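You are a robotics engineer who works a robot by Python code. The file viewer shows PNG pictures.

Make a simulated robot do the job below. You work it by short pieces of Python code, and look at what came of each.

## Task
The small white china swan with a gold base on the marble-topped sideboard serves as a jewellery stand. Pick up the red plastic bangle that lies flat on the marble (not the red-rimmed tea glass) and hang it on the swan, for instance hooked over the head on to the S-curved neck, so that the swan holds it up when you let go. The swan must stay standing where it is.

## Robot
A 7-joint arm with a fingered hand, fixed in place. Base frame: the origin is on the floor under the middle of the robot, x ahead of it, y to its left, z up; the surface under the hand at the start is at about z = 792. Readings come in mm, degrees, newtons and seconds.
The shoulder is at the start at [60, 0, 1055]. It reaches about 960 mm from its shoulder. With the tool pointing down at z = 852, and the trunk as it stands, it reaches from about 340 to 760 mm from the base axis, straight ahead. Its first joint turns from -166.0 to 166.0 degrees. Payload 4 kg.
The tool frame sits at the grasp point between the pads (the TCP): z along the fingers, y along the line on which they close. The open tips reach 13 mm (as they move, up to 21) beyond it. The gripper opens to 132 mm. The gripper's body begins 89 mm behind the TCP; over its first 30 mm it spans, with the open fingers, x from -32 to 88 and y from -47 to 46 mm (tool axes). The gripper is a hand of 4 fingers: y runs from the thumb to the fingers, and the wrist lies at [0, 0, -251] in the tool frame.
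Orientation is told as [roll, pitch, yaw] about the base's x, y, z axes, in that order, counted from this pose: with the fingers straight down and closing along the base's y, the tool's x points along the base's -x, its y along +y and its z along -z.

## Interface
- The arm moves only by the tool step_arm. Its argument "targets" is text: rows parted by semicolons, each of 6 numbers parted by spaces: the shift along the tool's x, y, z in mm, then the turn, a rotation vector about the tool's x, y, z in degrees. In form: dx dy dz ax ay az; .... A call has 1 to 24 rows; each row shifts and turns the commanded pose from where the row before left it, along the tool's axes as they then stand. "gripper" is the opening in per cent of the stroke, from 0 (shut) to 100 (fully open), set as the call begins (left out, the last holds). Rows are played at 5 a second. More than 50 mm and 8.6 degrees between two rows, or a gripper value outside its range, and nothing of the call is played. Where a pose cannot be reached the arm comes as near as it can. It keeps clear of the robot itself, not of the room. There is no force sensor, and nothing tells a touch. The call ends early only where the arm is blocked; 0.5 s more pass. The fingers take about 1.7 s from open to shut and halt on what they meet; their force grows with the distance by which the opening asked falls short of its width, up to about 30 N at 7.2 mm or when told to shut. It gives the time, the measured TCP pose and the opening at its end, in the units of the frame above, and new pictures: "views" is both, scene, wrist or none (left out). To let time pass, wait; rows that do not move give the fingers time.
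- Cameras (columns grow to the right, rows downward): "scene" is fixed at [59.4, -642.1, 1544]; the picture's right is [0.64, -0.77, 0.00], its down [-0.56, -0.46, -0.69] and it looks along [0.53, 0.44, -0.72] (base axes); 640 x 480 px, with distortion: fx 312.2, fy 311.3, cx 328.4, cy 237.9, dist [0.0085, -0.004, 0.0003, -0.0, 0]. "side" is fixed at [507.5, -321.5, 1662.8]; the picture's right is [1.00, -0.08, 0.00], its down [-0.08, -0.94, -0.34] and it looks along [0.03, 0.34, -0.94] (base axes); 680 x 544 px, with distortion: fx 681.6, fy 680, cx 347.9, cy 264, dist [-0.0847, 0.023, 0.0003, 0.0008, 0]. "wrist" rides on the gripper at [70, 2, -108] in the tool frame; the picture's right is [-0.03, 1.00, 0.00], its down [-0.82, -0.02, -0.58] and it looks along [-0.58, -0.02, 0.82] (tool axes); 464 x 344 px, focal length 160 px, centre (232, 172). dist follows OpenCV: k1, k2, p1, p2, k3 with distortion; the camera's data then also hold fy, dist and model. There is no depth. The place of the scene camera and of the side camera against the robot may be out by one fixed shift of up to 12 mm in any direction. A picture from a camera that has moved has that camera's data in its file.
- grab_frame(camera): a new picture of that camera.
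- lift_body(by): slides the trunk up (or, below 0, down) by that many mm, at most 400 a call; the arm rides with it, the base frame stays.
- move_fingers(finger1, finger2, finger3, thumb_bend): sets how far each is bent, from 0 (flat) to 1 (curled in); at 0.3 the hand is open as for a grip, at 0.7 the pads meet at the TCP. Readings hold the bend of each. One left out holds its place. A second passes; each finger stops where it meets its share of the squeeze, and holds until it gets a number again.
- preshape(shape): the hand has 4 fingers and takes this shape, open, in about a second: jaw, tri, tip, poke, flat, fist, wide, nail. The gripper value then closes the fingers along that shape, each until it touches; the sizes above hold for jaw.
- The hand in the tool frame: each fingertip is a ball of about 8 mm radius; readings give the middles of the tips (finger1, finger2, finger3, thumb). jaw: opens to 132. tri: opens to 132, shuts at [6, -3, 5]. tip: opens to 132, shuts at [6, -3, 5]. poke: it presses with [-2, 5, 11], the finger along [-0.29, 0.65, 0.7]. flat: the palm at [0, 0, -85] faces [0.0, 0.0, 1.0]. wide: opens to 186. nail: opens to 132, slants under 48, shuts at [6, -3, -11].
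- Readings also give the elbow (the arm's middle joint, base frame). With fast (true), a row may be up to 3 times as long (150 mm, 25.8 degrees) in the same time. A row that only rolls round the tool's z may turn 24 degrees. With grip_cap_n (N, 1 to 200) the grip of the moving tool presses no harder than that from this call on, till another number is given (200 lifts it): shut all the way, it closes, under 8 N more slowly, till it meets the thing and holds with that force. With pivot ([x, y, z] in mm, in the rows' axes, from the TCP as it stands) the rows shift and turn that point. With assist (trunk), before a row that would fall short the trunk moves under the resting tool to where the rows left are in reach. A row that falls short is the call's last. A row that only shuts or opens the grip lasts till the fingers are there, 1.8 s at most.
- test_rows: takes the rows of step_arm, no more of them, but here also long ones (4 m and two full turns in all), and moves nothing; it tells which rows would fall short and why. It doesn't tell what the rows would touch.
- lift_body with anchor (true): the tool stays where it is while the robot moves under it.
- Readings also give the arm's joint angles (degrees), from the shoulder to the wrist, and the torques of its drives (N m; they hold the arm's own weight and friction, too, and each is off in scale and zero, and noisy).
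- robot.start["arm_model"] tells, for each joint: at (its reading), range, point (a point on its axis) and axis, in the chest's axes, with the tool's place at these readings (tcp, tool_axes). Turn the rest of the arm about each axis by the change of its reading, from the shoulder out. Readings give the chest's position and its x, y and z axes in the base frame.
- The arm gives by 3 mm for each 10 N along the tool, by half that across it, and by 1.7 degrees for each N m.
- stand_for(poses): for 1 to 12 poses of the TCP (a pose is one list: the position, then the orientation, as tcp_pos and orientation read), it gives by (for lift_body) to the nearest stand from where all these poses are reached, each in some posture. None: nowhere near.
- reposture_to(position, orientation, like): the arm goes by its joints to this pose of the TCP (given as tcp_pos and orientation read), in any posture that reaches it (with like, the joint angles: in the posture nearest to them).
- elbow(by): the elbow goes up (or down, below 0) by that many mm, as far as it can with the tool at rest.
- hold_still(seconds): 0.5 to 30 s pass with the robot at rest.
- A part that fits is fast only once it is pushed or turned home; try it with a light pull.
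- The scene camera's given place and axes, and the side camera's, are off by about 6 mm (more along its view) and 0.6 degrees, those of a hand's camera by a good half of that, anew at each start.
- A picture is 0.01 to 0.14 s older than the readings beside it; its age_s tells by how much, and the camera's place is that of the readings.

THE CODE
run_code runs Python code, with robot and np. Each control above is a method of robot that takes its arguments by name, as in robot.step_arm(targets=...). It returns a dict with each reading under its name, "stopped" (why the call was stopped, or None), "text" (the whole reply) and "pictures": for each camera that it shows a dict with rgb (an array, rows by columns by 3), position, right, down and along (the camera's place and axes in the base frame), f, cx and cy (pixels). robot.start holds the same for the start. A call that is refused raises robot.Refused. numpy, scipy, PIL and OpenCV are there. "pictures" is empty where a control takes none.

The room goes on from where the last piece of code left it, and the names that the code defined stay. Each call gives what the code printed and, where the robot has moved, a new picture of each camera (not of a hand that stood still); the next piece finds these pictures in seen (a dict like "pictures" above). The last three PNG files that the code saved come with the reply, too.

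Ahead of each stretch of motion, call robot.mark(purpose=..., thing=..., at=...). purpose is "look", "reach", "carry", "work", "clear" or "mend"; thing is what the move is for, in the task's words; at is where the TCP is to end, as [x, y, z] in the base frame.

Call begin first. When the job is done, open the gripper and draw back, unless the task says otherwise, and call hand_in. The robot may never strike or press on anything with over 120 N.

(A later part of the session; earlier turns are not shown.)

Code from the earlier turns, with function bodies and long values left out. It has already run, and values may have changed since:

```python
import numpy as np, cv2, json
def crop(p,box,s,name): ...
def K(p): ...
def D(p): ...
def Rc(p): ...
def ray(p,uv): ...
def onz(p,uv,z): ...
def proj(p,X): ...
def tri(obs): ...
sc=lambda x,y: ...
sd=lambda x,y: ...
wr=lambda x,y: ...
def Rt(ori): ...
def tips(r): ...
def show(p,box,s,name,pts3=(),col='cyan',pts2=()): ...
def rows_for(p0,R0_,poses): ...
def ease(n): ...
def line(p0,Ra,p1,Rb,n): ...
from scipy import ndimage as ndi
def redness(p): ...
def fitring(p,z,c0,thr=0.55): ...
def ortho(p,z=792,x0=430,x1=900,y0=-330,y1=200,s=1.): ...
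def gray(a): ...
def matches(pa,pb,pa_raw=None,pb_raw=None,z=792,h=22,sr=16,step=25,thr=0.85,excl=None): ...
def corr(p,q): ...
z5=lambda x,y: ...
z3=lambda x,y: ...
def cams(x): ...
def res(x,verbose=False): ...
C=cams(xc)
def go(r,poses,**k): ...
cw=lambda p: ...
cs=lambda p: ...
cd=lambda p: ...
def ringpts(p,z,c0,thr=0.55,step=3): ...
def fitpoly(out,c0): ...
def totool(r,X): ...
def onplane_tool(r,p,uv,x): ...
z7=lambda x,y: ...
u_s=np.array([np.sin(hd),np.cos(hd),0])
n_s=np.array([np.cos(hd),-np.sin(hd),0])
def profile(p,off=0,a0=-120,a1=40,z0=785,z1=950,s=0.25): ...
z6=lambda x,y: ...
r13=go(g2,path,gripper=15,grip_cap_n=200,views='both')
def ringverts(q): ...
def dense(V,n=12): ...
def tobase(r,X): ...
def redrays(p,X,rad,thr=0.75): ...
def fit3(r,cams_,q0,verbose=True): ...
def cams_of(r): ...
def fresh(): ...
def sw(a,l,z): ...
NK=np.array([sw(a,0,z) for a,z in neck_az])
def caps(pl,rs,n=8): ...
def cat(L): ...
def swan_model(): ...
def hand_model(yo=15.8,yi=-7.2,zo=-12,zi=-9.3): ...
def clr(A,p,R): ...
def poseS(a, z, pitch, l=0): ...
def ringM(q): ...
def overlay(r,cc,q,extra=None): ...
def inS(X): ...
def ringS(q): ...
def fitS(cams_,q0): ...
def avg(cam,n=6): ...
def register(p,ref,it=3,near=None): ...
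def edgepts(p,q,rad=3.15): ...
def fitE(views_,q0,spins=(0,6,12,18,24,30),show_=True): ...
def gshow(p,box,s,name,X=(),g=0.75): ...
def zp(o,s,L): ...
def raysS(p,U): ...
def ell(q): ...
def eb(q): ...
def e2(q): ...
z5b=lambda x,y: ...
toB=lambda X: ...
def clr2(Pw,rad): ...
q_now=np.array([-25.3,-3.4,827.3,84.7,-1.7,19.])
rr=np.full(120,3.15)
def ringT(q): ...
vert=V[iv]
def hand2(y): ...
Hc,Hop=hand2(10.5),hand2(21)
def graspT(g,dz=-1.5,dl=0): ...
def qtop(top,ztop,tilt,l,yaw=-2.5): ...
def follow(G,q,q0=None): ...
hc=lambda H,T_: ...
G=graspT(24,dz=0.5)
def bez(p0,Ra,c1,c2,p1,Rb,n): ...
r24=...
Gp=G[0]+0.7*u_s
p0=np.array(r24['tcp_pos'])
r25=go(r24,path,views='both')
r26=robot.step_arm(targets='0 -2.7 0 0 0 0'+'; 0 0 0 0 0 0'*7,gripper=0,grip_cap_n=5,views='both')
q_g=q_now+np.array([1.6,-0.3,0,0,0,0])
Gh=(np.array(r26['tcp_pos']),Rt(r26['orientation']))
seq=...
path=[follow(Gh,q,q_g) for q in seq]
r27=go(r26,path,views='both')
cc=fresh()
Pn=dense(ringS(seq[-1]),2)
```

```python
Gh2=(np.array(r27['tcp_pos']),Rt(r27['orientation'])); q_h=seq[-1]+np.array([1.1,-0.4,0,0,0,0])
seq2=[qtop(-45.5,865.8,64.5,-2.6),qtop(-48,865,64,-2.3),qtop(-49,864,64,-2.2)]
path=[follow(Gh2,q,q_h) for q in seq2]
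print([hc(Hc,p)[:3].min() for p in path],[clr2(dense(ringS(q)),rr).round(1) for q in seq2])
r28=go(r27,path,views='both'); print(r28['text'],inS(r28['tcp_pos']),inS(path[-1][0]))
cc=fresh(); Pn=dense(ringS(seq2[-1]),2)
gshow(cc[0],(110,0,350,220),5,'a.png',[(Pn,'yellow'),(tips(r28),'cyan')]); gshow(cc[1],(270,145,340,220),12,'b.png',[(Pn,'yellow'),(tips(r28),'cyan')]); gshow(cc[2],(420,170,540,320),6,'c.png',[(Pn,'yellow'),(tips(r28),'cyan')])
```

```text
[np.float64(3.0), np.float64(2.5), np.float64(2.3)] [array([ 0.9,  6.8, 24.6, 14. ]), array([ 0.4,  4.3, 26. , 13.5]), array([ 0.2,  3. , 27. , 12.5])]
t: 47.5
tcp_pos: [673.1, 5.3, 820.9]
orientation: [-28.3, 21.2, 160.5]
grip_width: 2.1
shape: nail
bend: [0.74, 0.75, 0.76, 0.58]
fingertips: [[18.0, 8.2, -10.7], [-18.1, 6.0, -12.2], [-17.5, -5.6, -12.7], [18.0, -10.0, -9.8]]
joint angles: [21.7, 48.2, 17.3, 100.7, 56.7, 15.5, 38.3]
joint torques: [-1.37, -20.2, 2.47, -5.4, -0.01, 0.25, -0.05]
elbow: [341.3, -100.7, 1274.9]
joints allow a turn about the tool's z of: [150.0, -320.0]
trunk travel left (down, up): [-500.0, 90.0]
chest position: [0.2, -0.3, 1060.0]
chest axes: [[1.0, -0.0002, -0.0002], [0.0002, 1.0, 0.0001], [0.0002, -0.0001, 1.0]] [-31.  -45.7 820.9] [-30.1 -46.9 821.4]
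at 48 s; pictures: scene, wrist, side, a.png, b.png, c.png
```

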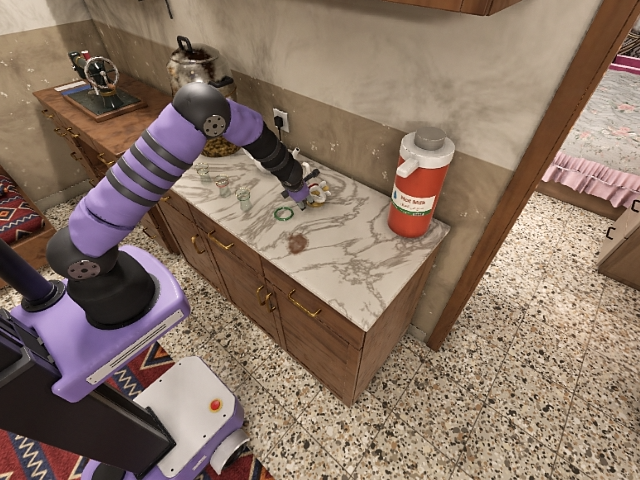

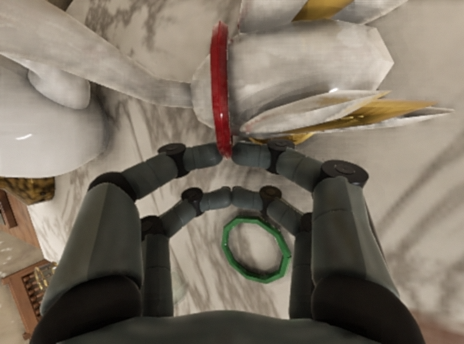

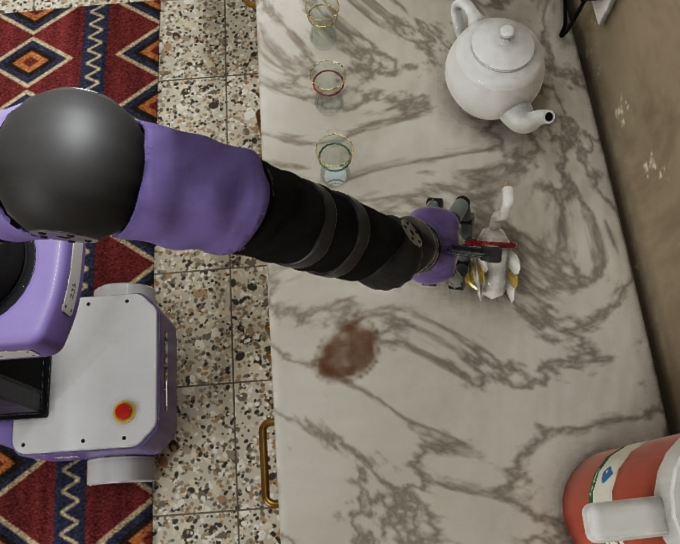

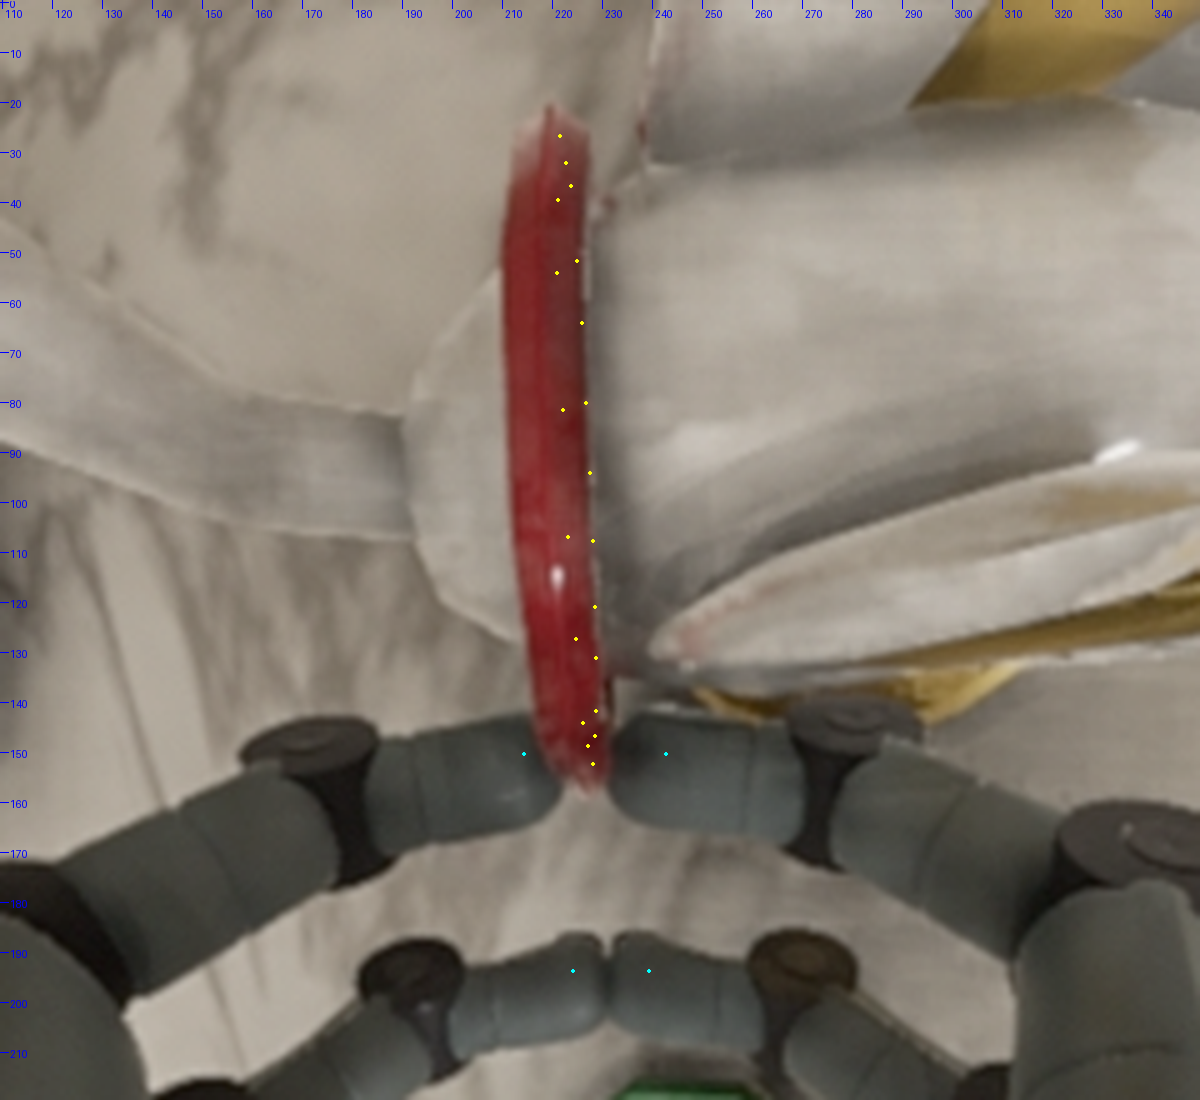

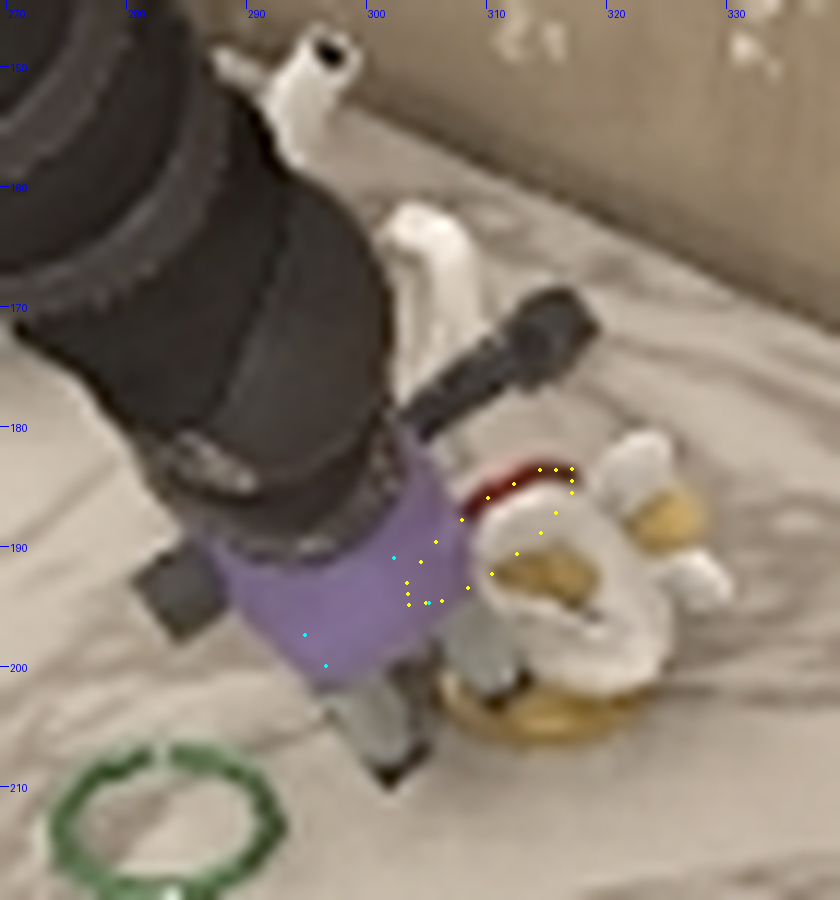

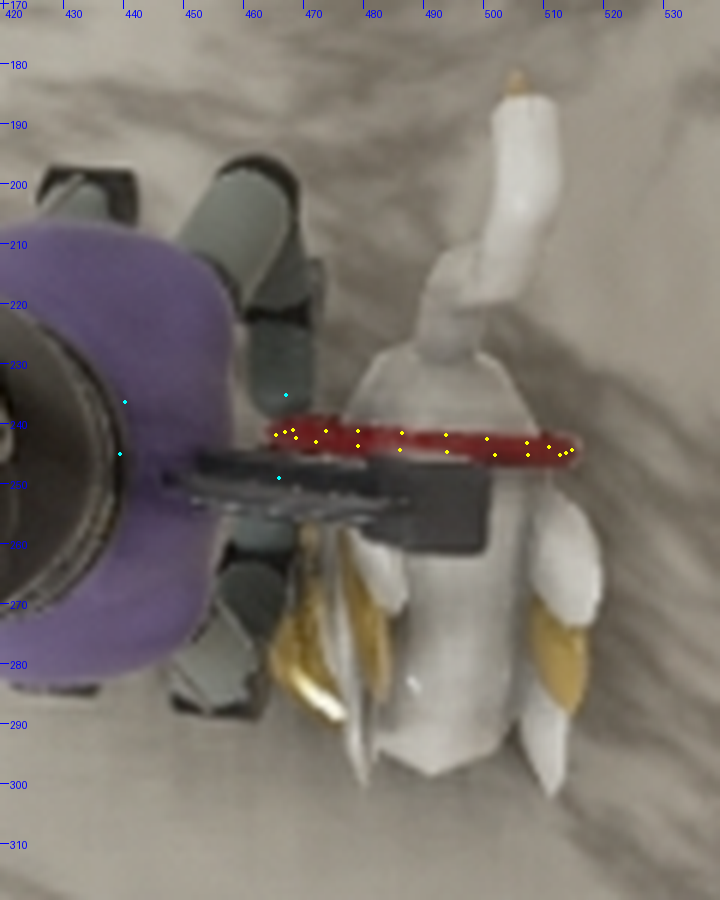

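```python
robot.mark(purpose='clear',thing='red plastic bangle',at=[float(v) for v in r28['tcp_pos']])
r29=robot.step_arm(targets='; '.join(['0 0 0 0 0 0']*5),gripper=17,views='both'); print(r29['text'])
cc=fresh()
gshow(cc[0],(110,0,350,220),5,'a.png',[(Pn,'yellow')]); gshow(cc[1],(270,145,340,220),12,'b.png',[(Pn,'yellow')]); gshow(cc[2],(420,170,540,320),6,'c.png',[(Pn,'yellow')])
```

```text
t: 49.7
tcp_pos: [673.0, 5.4, 821.0]
orientation: [-28.3, 21.3, 160.6]
grip_width: 21.3
shape: nail
bend: [0.69, 0.69, 0.69, 0.52]
fingertips: [[18.3, 19.3, -10.0], [-18.2, 19.7, -10.5], [-18.6, -19.1, -10.9], [17.8, -20.0, -10.9]]
joint angles: [21.7, 48.2, 17.3, 100.8, 56.7, 15.4, 38.3]
joint torques: [-1.25, -20.43, 2.58, -5.13, 0.07, 0.23, 0.01]
elbow: [341.3, -100.7, 1274.9]
joints allow a turn about the tool's z of: [150.0, -320.0]
trunk travel left (down, up): [-500.0, 90.0]
chest position: [0.2, -0.2, 1060.0]
chest axes: [[1.0, -0.0002, -0.0002], [0.0002, 1.0, 0.0], [0.0002, 0.0, 1.0]]
at 50 s; pictures: scene, wrist, side, a.png, b.png, c.png
```

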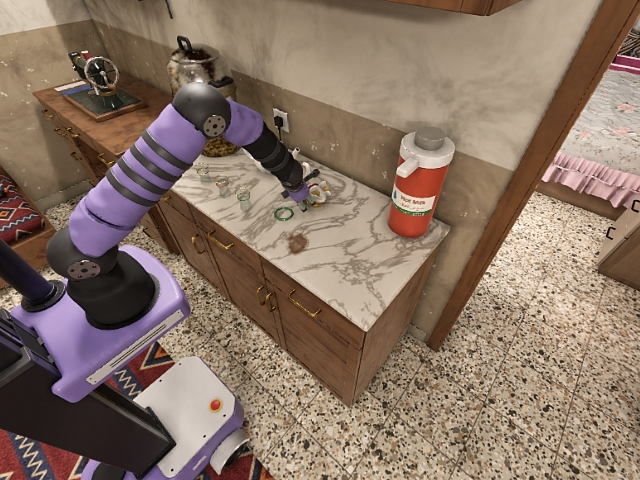

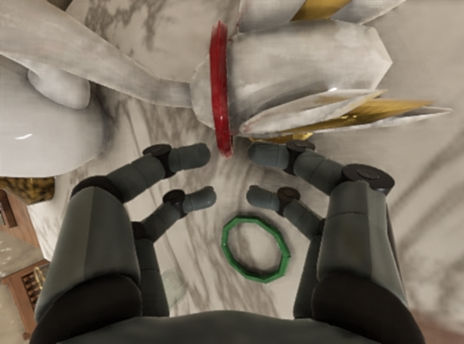

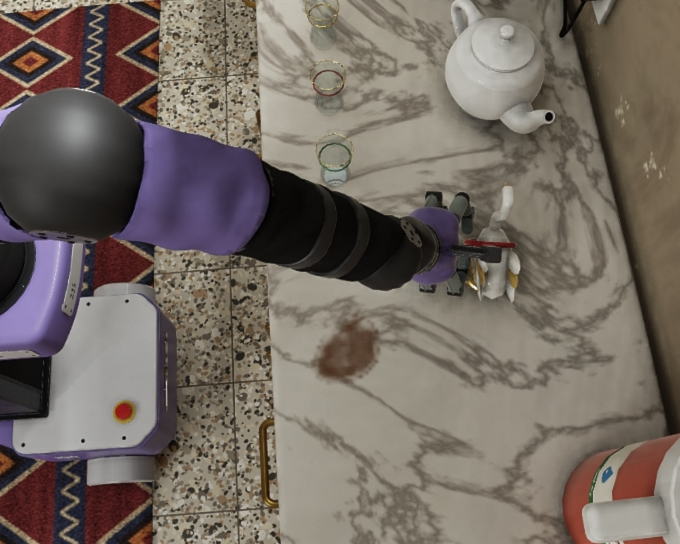

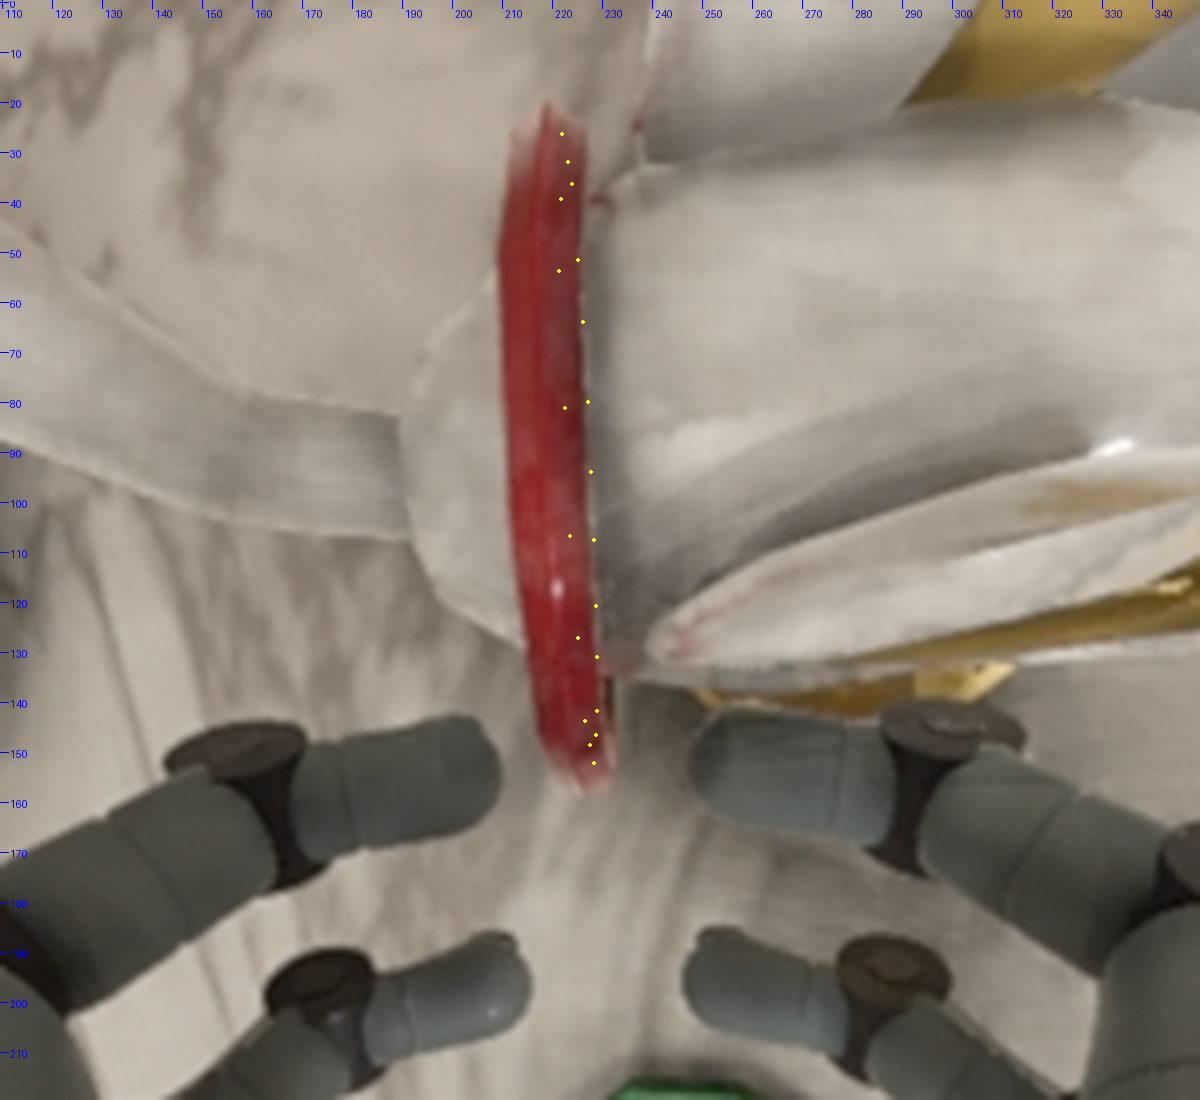

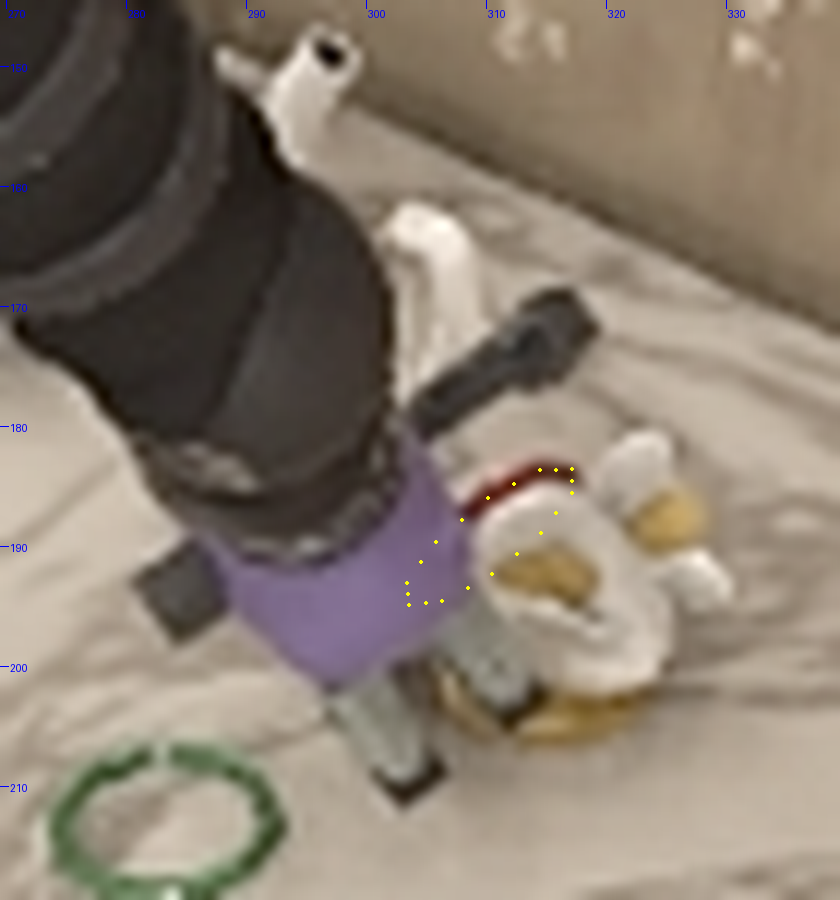

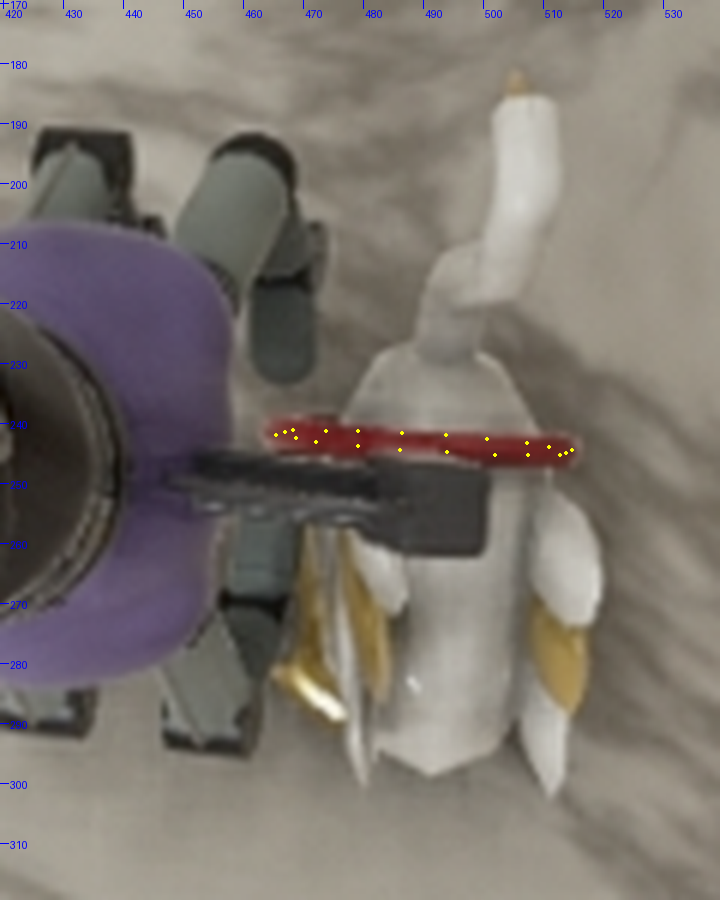

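```python
p0=np.array(r29['tcp_pos']);Rn=Rt(r29['orientation']);up=np.array([0,0,1.])
end=p0-95*n_s+150*up-25*u_s
robot.mark(purpose='clear',thing='red plastic bangle',at=[float(v) for v in end])
path=[(p0-a*n_s+b*up,Rn) for a,b in[(5,1.5),(15,7),(28,19),(41,37)]]
print([hc(hand2(19.5),p) for p in path])
r30=go(r29,path)
p1=path[-1][0]
path=[(p1+(end-p1)*s,Rn) for s in(.18,.4,.62,.8,.93,1)]
r31=robot.step_arm(targets=rows_for(p1,Rn,path),gripper=100,grip_cap_n=200,views='both'); print(r31['text'])
cc=fresh(); Sa,Da=cs(avg('scene')),cd(avg('side'))
Wf=register(cc[0],C['Sd']); Sr=register(Sa,C['Sd'],near=250)
_,qf,E=fitE([Wf,Da,Sr],np.r_[qtop(-47,864,67,-2)[:5],0],spins=(6,12,18,24,30))
Pn=dense(ringS(qf),1)
u,v=proj(Wf,sw(-50,0,850))[0].astype(int)
gshow(Wf,(u-55,max(v-45,0),u+55,v+45),9,'a.png',[(Pn,'yellow')]); gshow(Sr,(290,155,340,215),16,'b.png',[(Pn,'yellow')]); gshow(Da,(450,175,530,310),7,'c.png',[(Pn,'yellow')])
```

```text
[array([ 5.7,  9. , 25.9, 11.8]), array([15.5, 16.7, 35.3, 17.3]), array([29.3, 29.4, 48.5, 29.3]), array([46.6, 41.8, 61.3, 47.3])]
t: 52.6
tcp_pos: [574.2, -2.3, 970.7]
orientation: [-28.3, 21.2, 160.6]
grip_width: 132.1
shape: nail
bend: [0.3, 0.3, 0.3, 0.3]
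fingertips: [[17.7, 75.0, 5.0], [-17.7, 73.5, 5.4], [-18.4, -73.6, 5.3], [17.8, -74.7, 5.5]]
joint angles: [22.3, 19.9, 11.6, 118.2, 51.9, 27.8, 48.0]
joint torques: [-1.21, -14.76, 0.61, -5.94, 0.14, 0.14, 0.02]
elbow: [211.8, -53.8, 1389.0]
joints allow a turn about the tool's z of: [130.0, -320.0]
trunk travel left (down, up): [-500.0, 90.0]
chest position: [0.3, 0.7, 1060.3]
chest axes: [[1.0, -0.0002, -0.0003], [0.0002, 1.0, 0.0], [0.0003, 0.0, 1.0]]
193 median px 0.07 [ 585.5  -59.3 1075.3]
345 median px 0.04 [  59.2 -644.7 1538.8]
6 0.419 [115, 178, 116] [-35.8   -3.03 835.18  66.47  -2.    13.73   2.14   3.08   2.85] gap 10.28
12 0.432 [110, 169, 117] [-36.09  -3.89 835.66  66.28  -1.92  12.58   1.99   2.97   2.82] gap 10.66
18 0.435 [107, 182, 115] [-35.41  -1.91 834.63  66.59  -1.75  16.73   2.4    3.17   2.92] gap 10.11
24 0.429 [109, 178, 115] [-35.39  -1.84 834.6   66.61  -1.73  16.74   2.41   3.18   2.93] gap 10.07
30 0.424 [109, 179, 117] [-35.42  -1.83 834.62  66.67  -1.73  16.88   2.38   3.19   2.93] gap 10.1
at 53 s; pictures: scene, wrist, side, a.png, b.png, c.png
```

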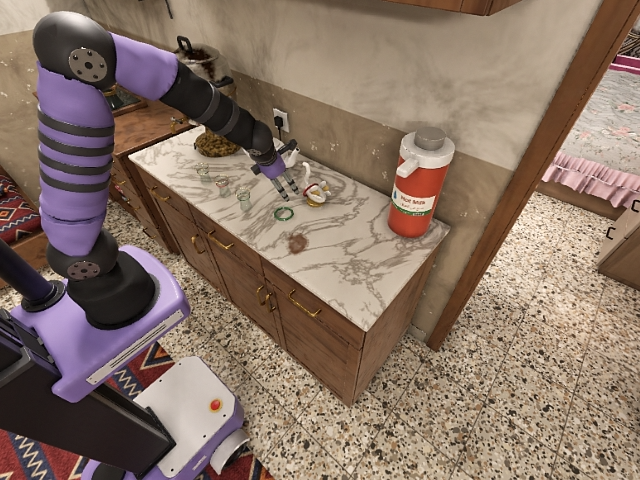

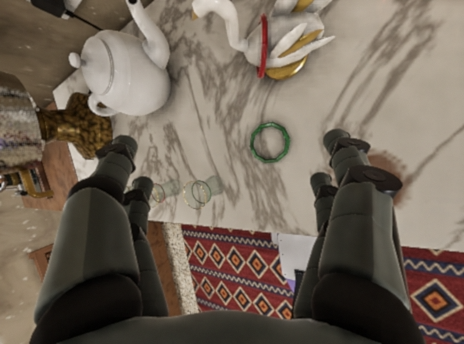

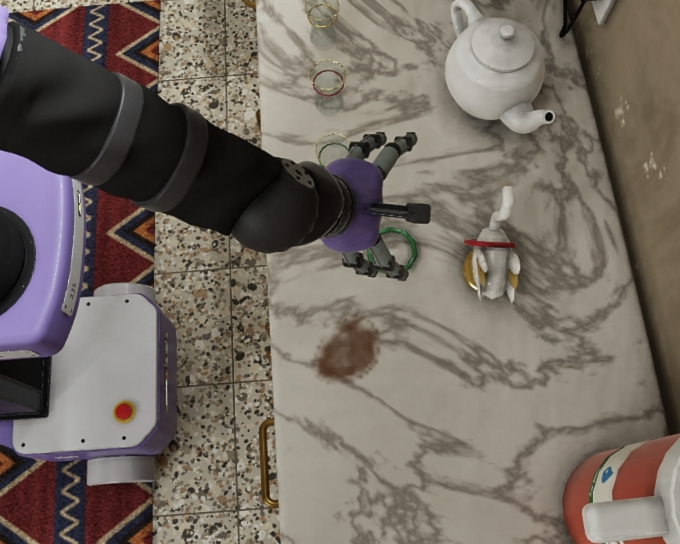

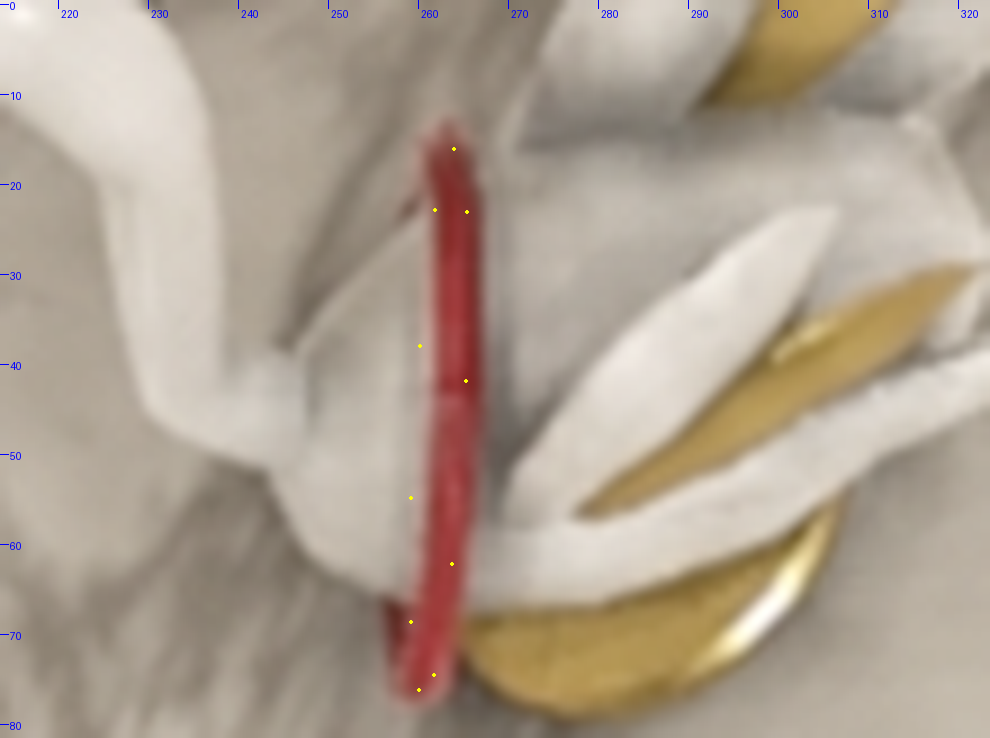

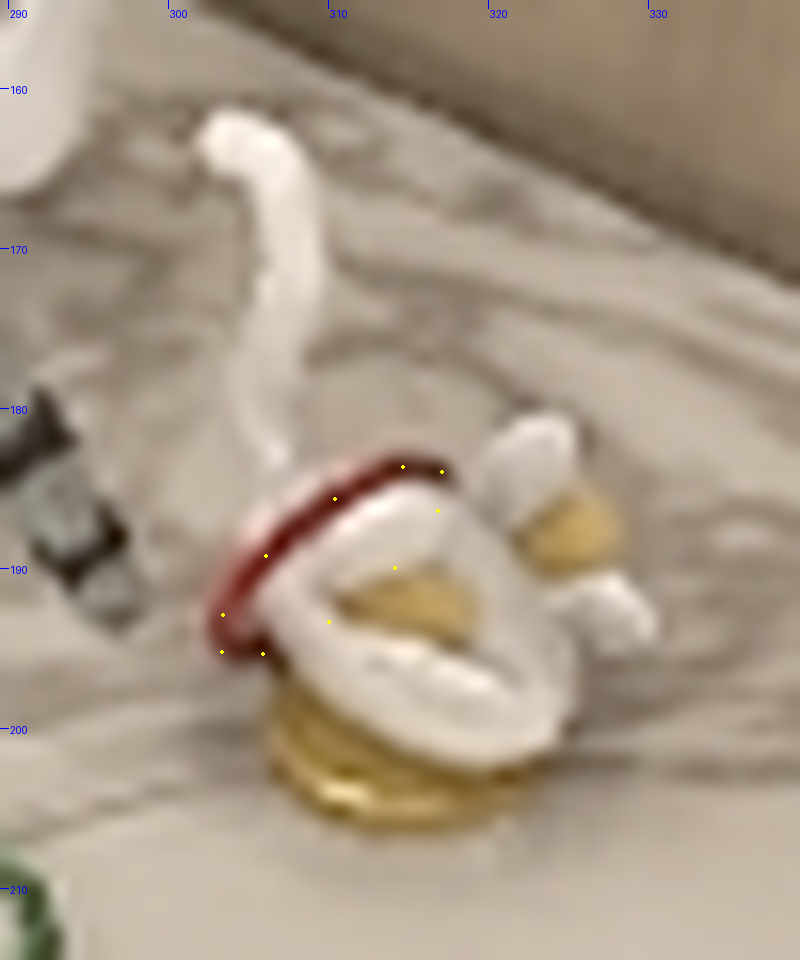

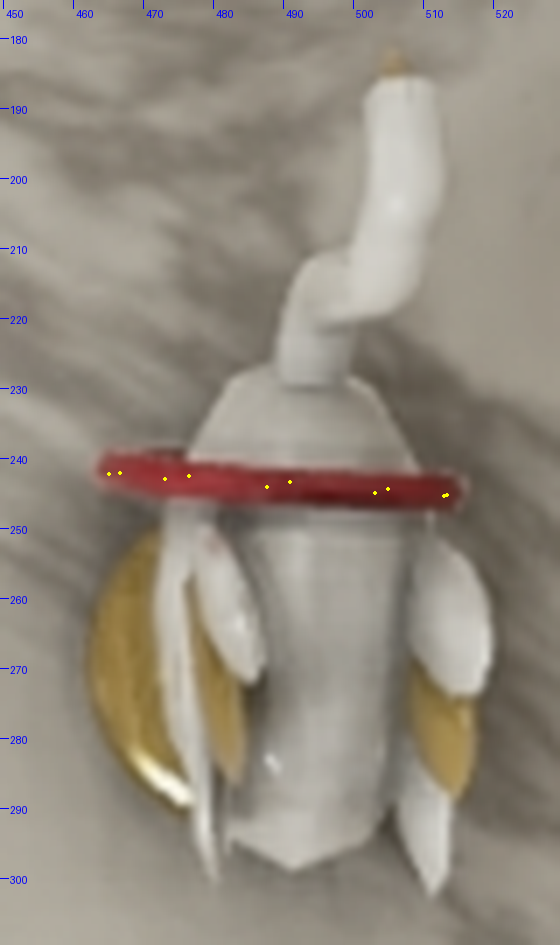

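```python
r32=robot.hold_still(seconds=8)
Db=cd(avg('side')); Wb=cw(avg('wrist'))
def shift(a,b,box):
    x0_,y0_,x1_,y1_=box; A=gray(a['rgb'])[y0_:y1_,x0_:x1_];B=gray(b['rgb'])[y0_:y1_,x0_:x1_]
    w=np.eye(2,3,dtype=np.float32); cc_,w=cv2.findTransformECC(A,B,w,cv2.MOTION_TRANSLATION); return w[:,2].round(2),round(cc_,3)
def redc(p,box):
    x0_,y0_,x1_,y1_=box; m=np.clip(redness(p)[y0_:y1_,x0_:x1_]-0.45,0,None); return np.round(ndi.center_of_mass(m),2)
print('bangle side',redc(Da,(460,234,520,250)),redc(Db,(460,234,520,250)))
print('bangle wrist',redc(cc[0],(252,5,270,80)),redc(Wb,(252,5,270,80)))
for k,b in {'swan head':(490,178,520,222),'swan tail':(458,255,525,305),'teapot':(442,10,560,135),'glasses':(300,0,350,112)}.items(): print(k,shift(C['Sd'] if k!='glasses' else cd(r13['pictures'].get('side',seen['side'])),Db,b))
print('green',shift(C['S'],Sa,(270,204,298,223)),'thermos',shift(C['S'],Sa,(385,125,458,240)))
gshow(Db,(440,170,540,315),6,'a.png')
```

```text
bangle side [ 9.65 28.17] [ 9.64 28.14]
bangle wrist [42.78 11.39] [42.75 11.46]
swan head (array([-0.16,  0.  ], dtype=float32), 0.983)
swan tail (array([0.01, 0.03], dtype=float32), 0.993)
teapot (array([-0.16, -0.16], dtype=float32), 0.987)
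glasses (array([-0.,  0.], dtype=float32), 1.0)
green (array([ 0.09, -0.05], dtype=float32), 0.983) thermos (array([-0.01, -0.01], dtype=float32), 0.999)
at 61 s; pictures: scene, wrist, side, a.png
```

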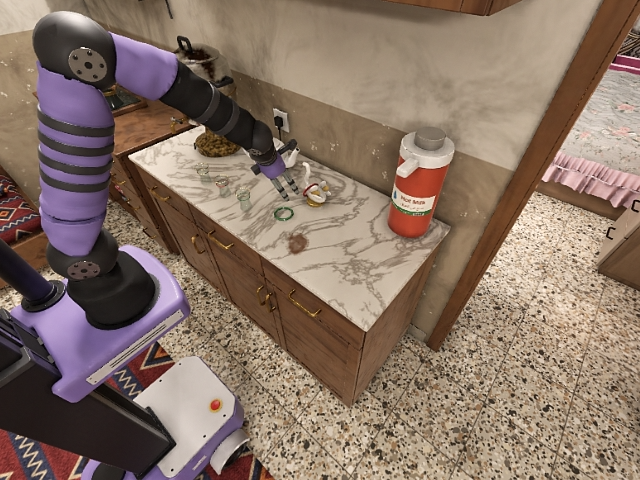

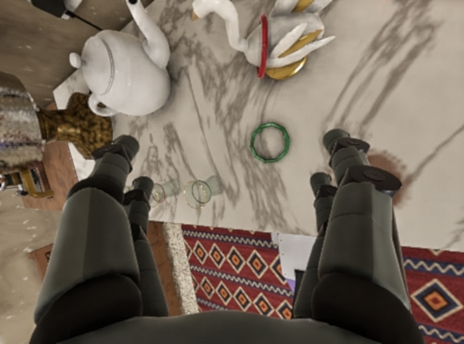

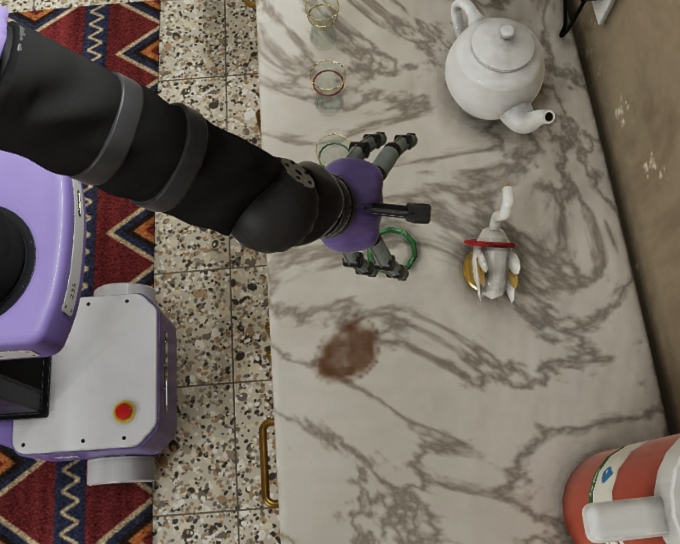

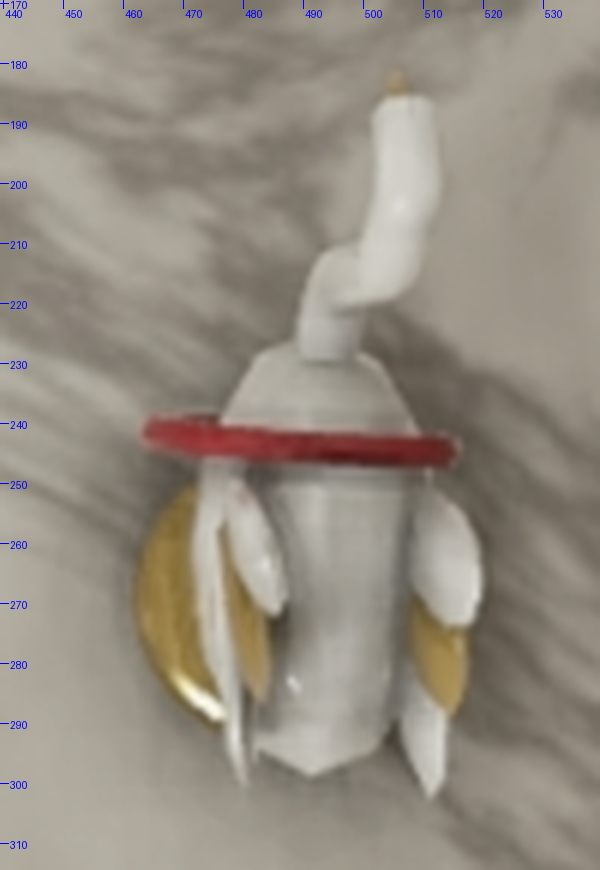

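Request:
hand_in()

```text
Handed in.
```

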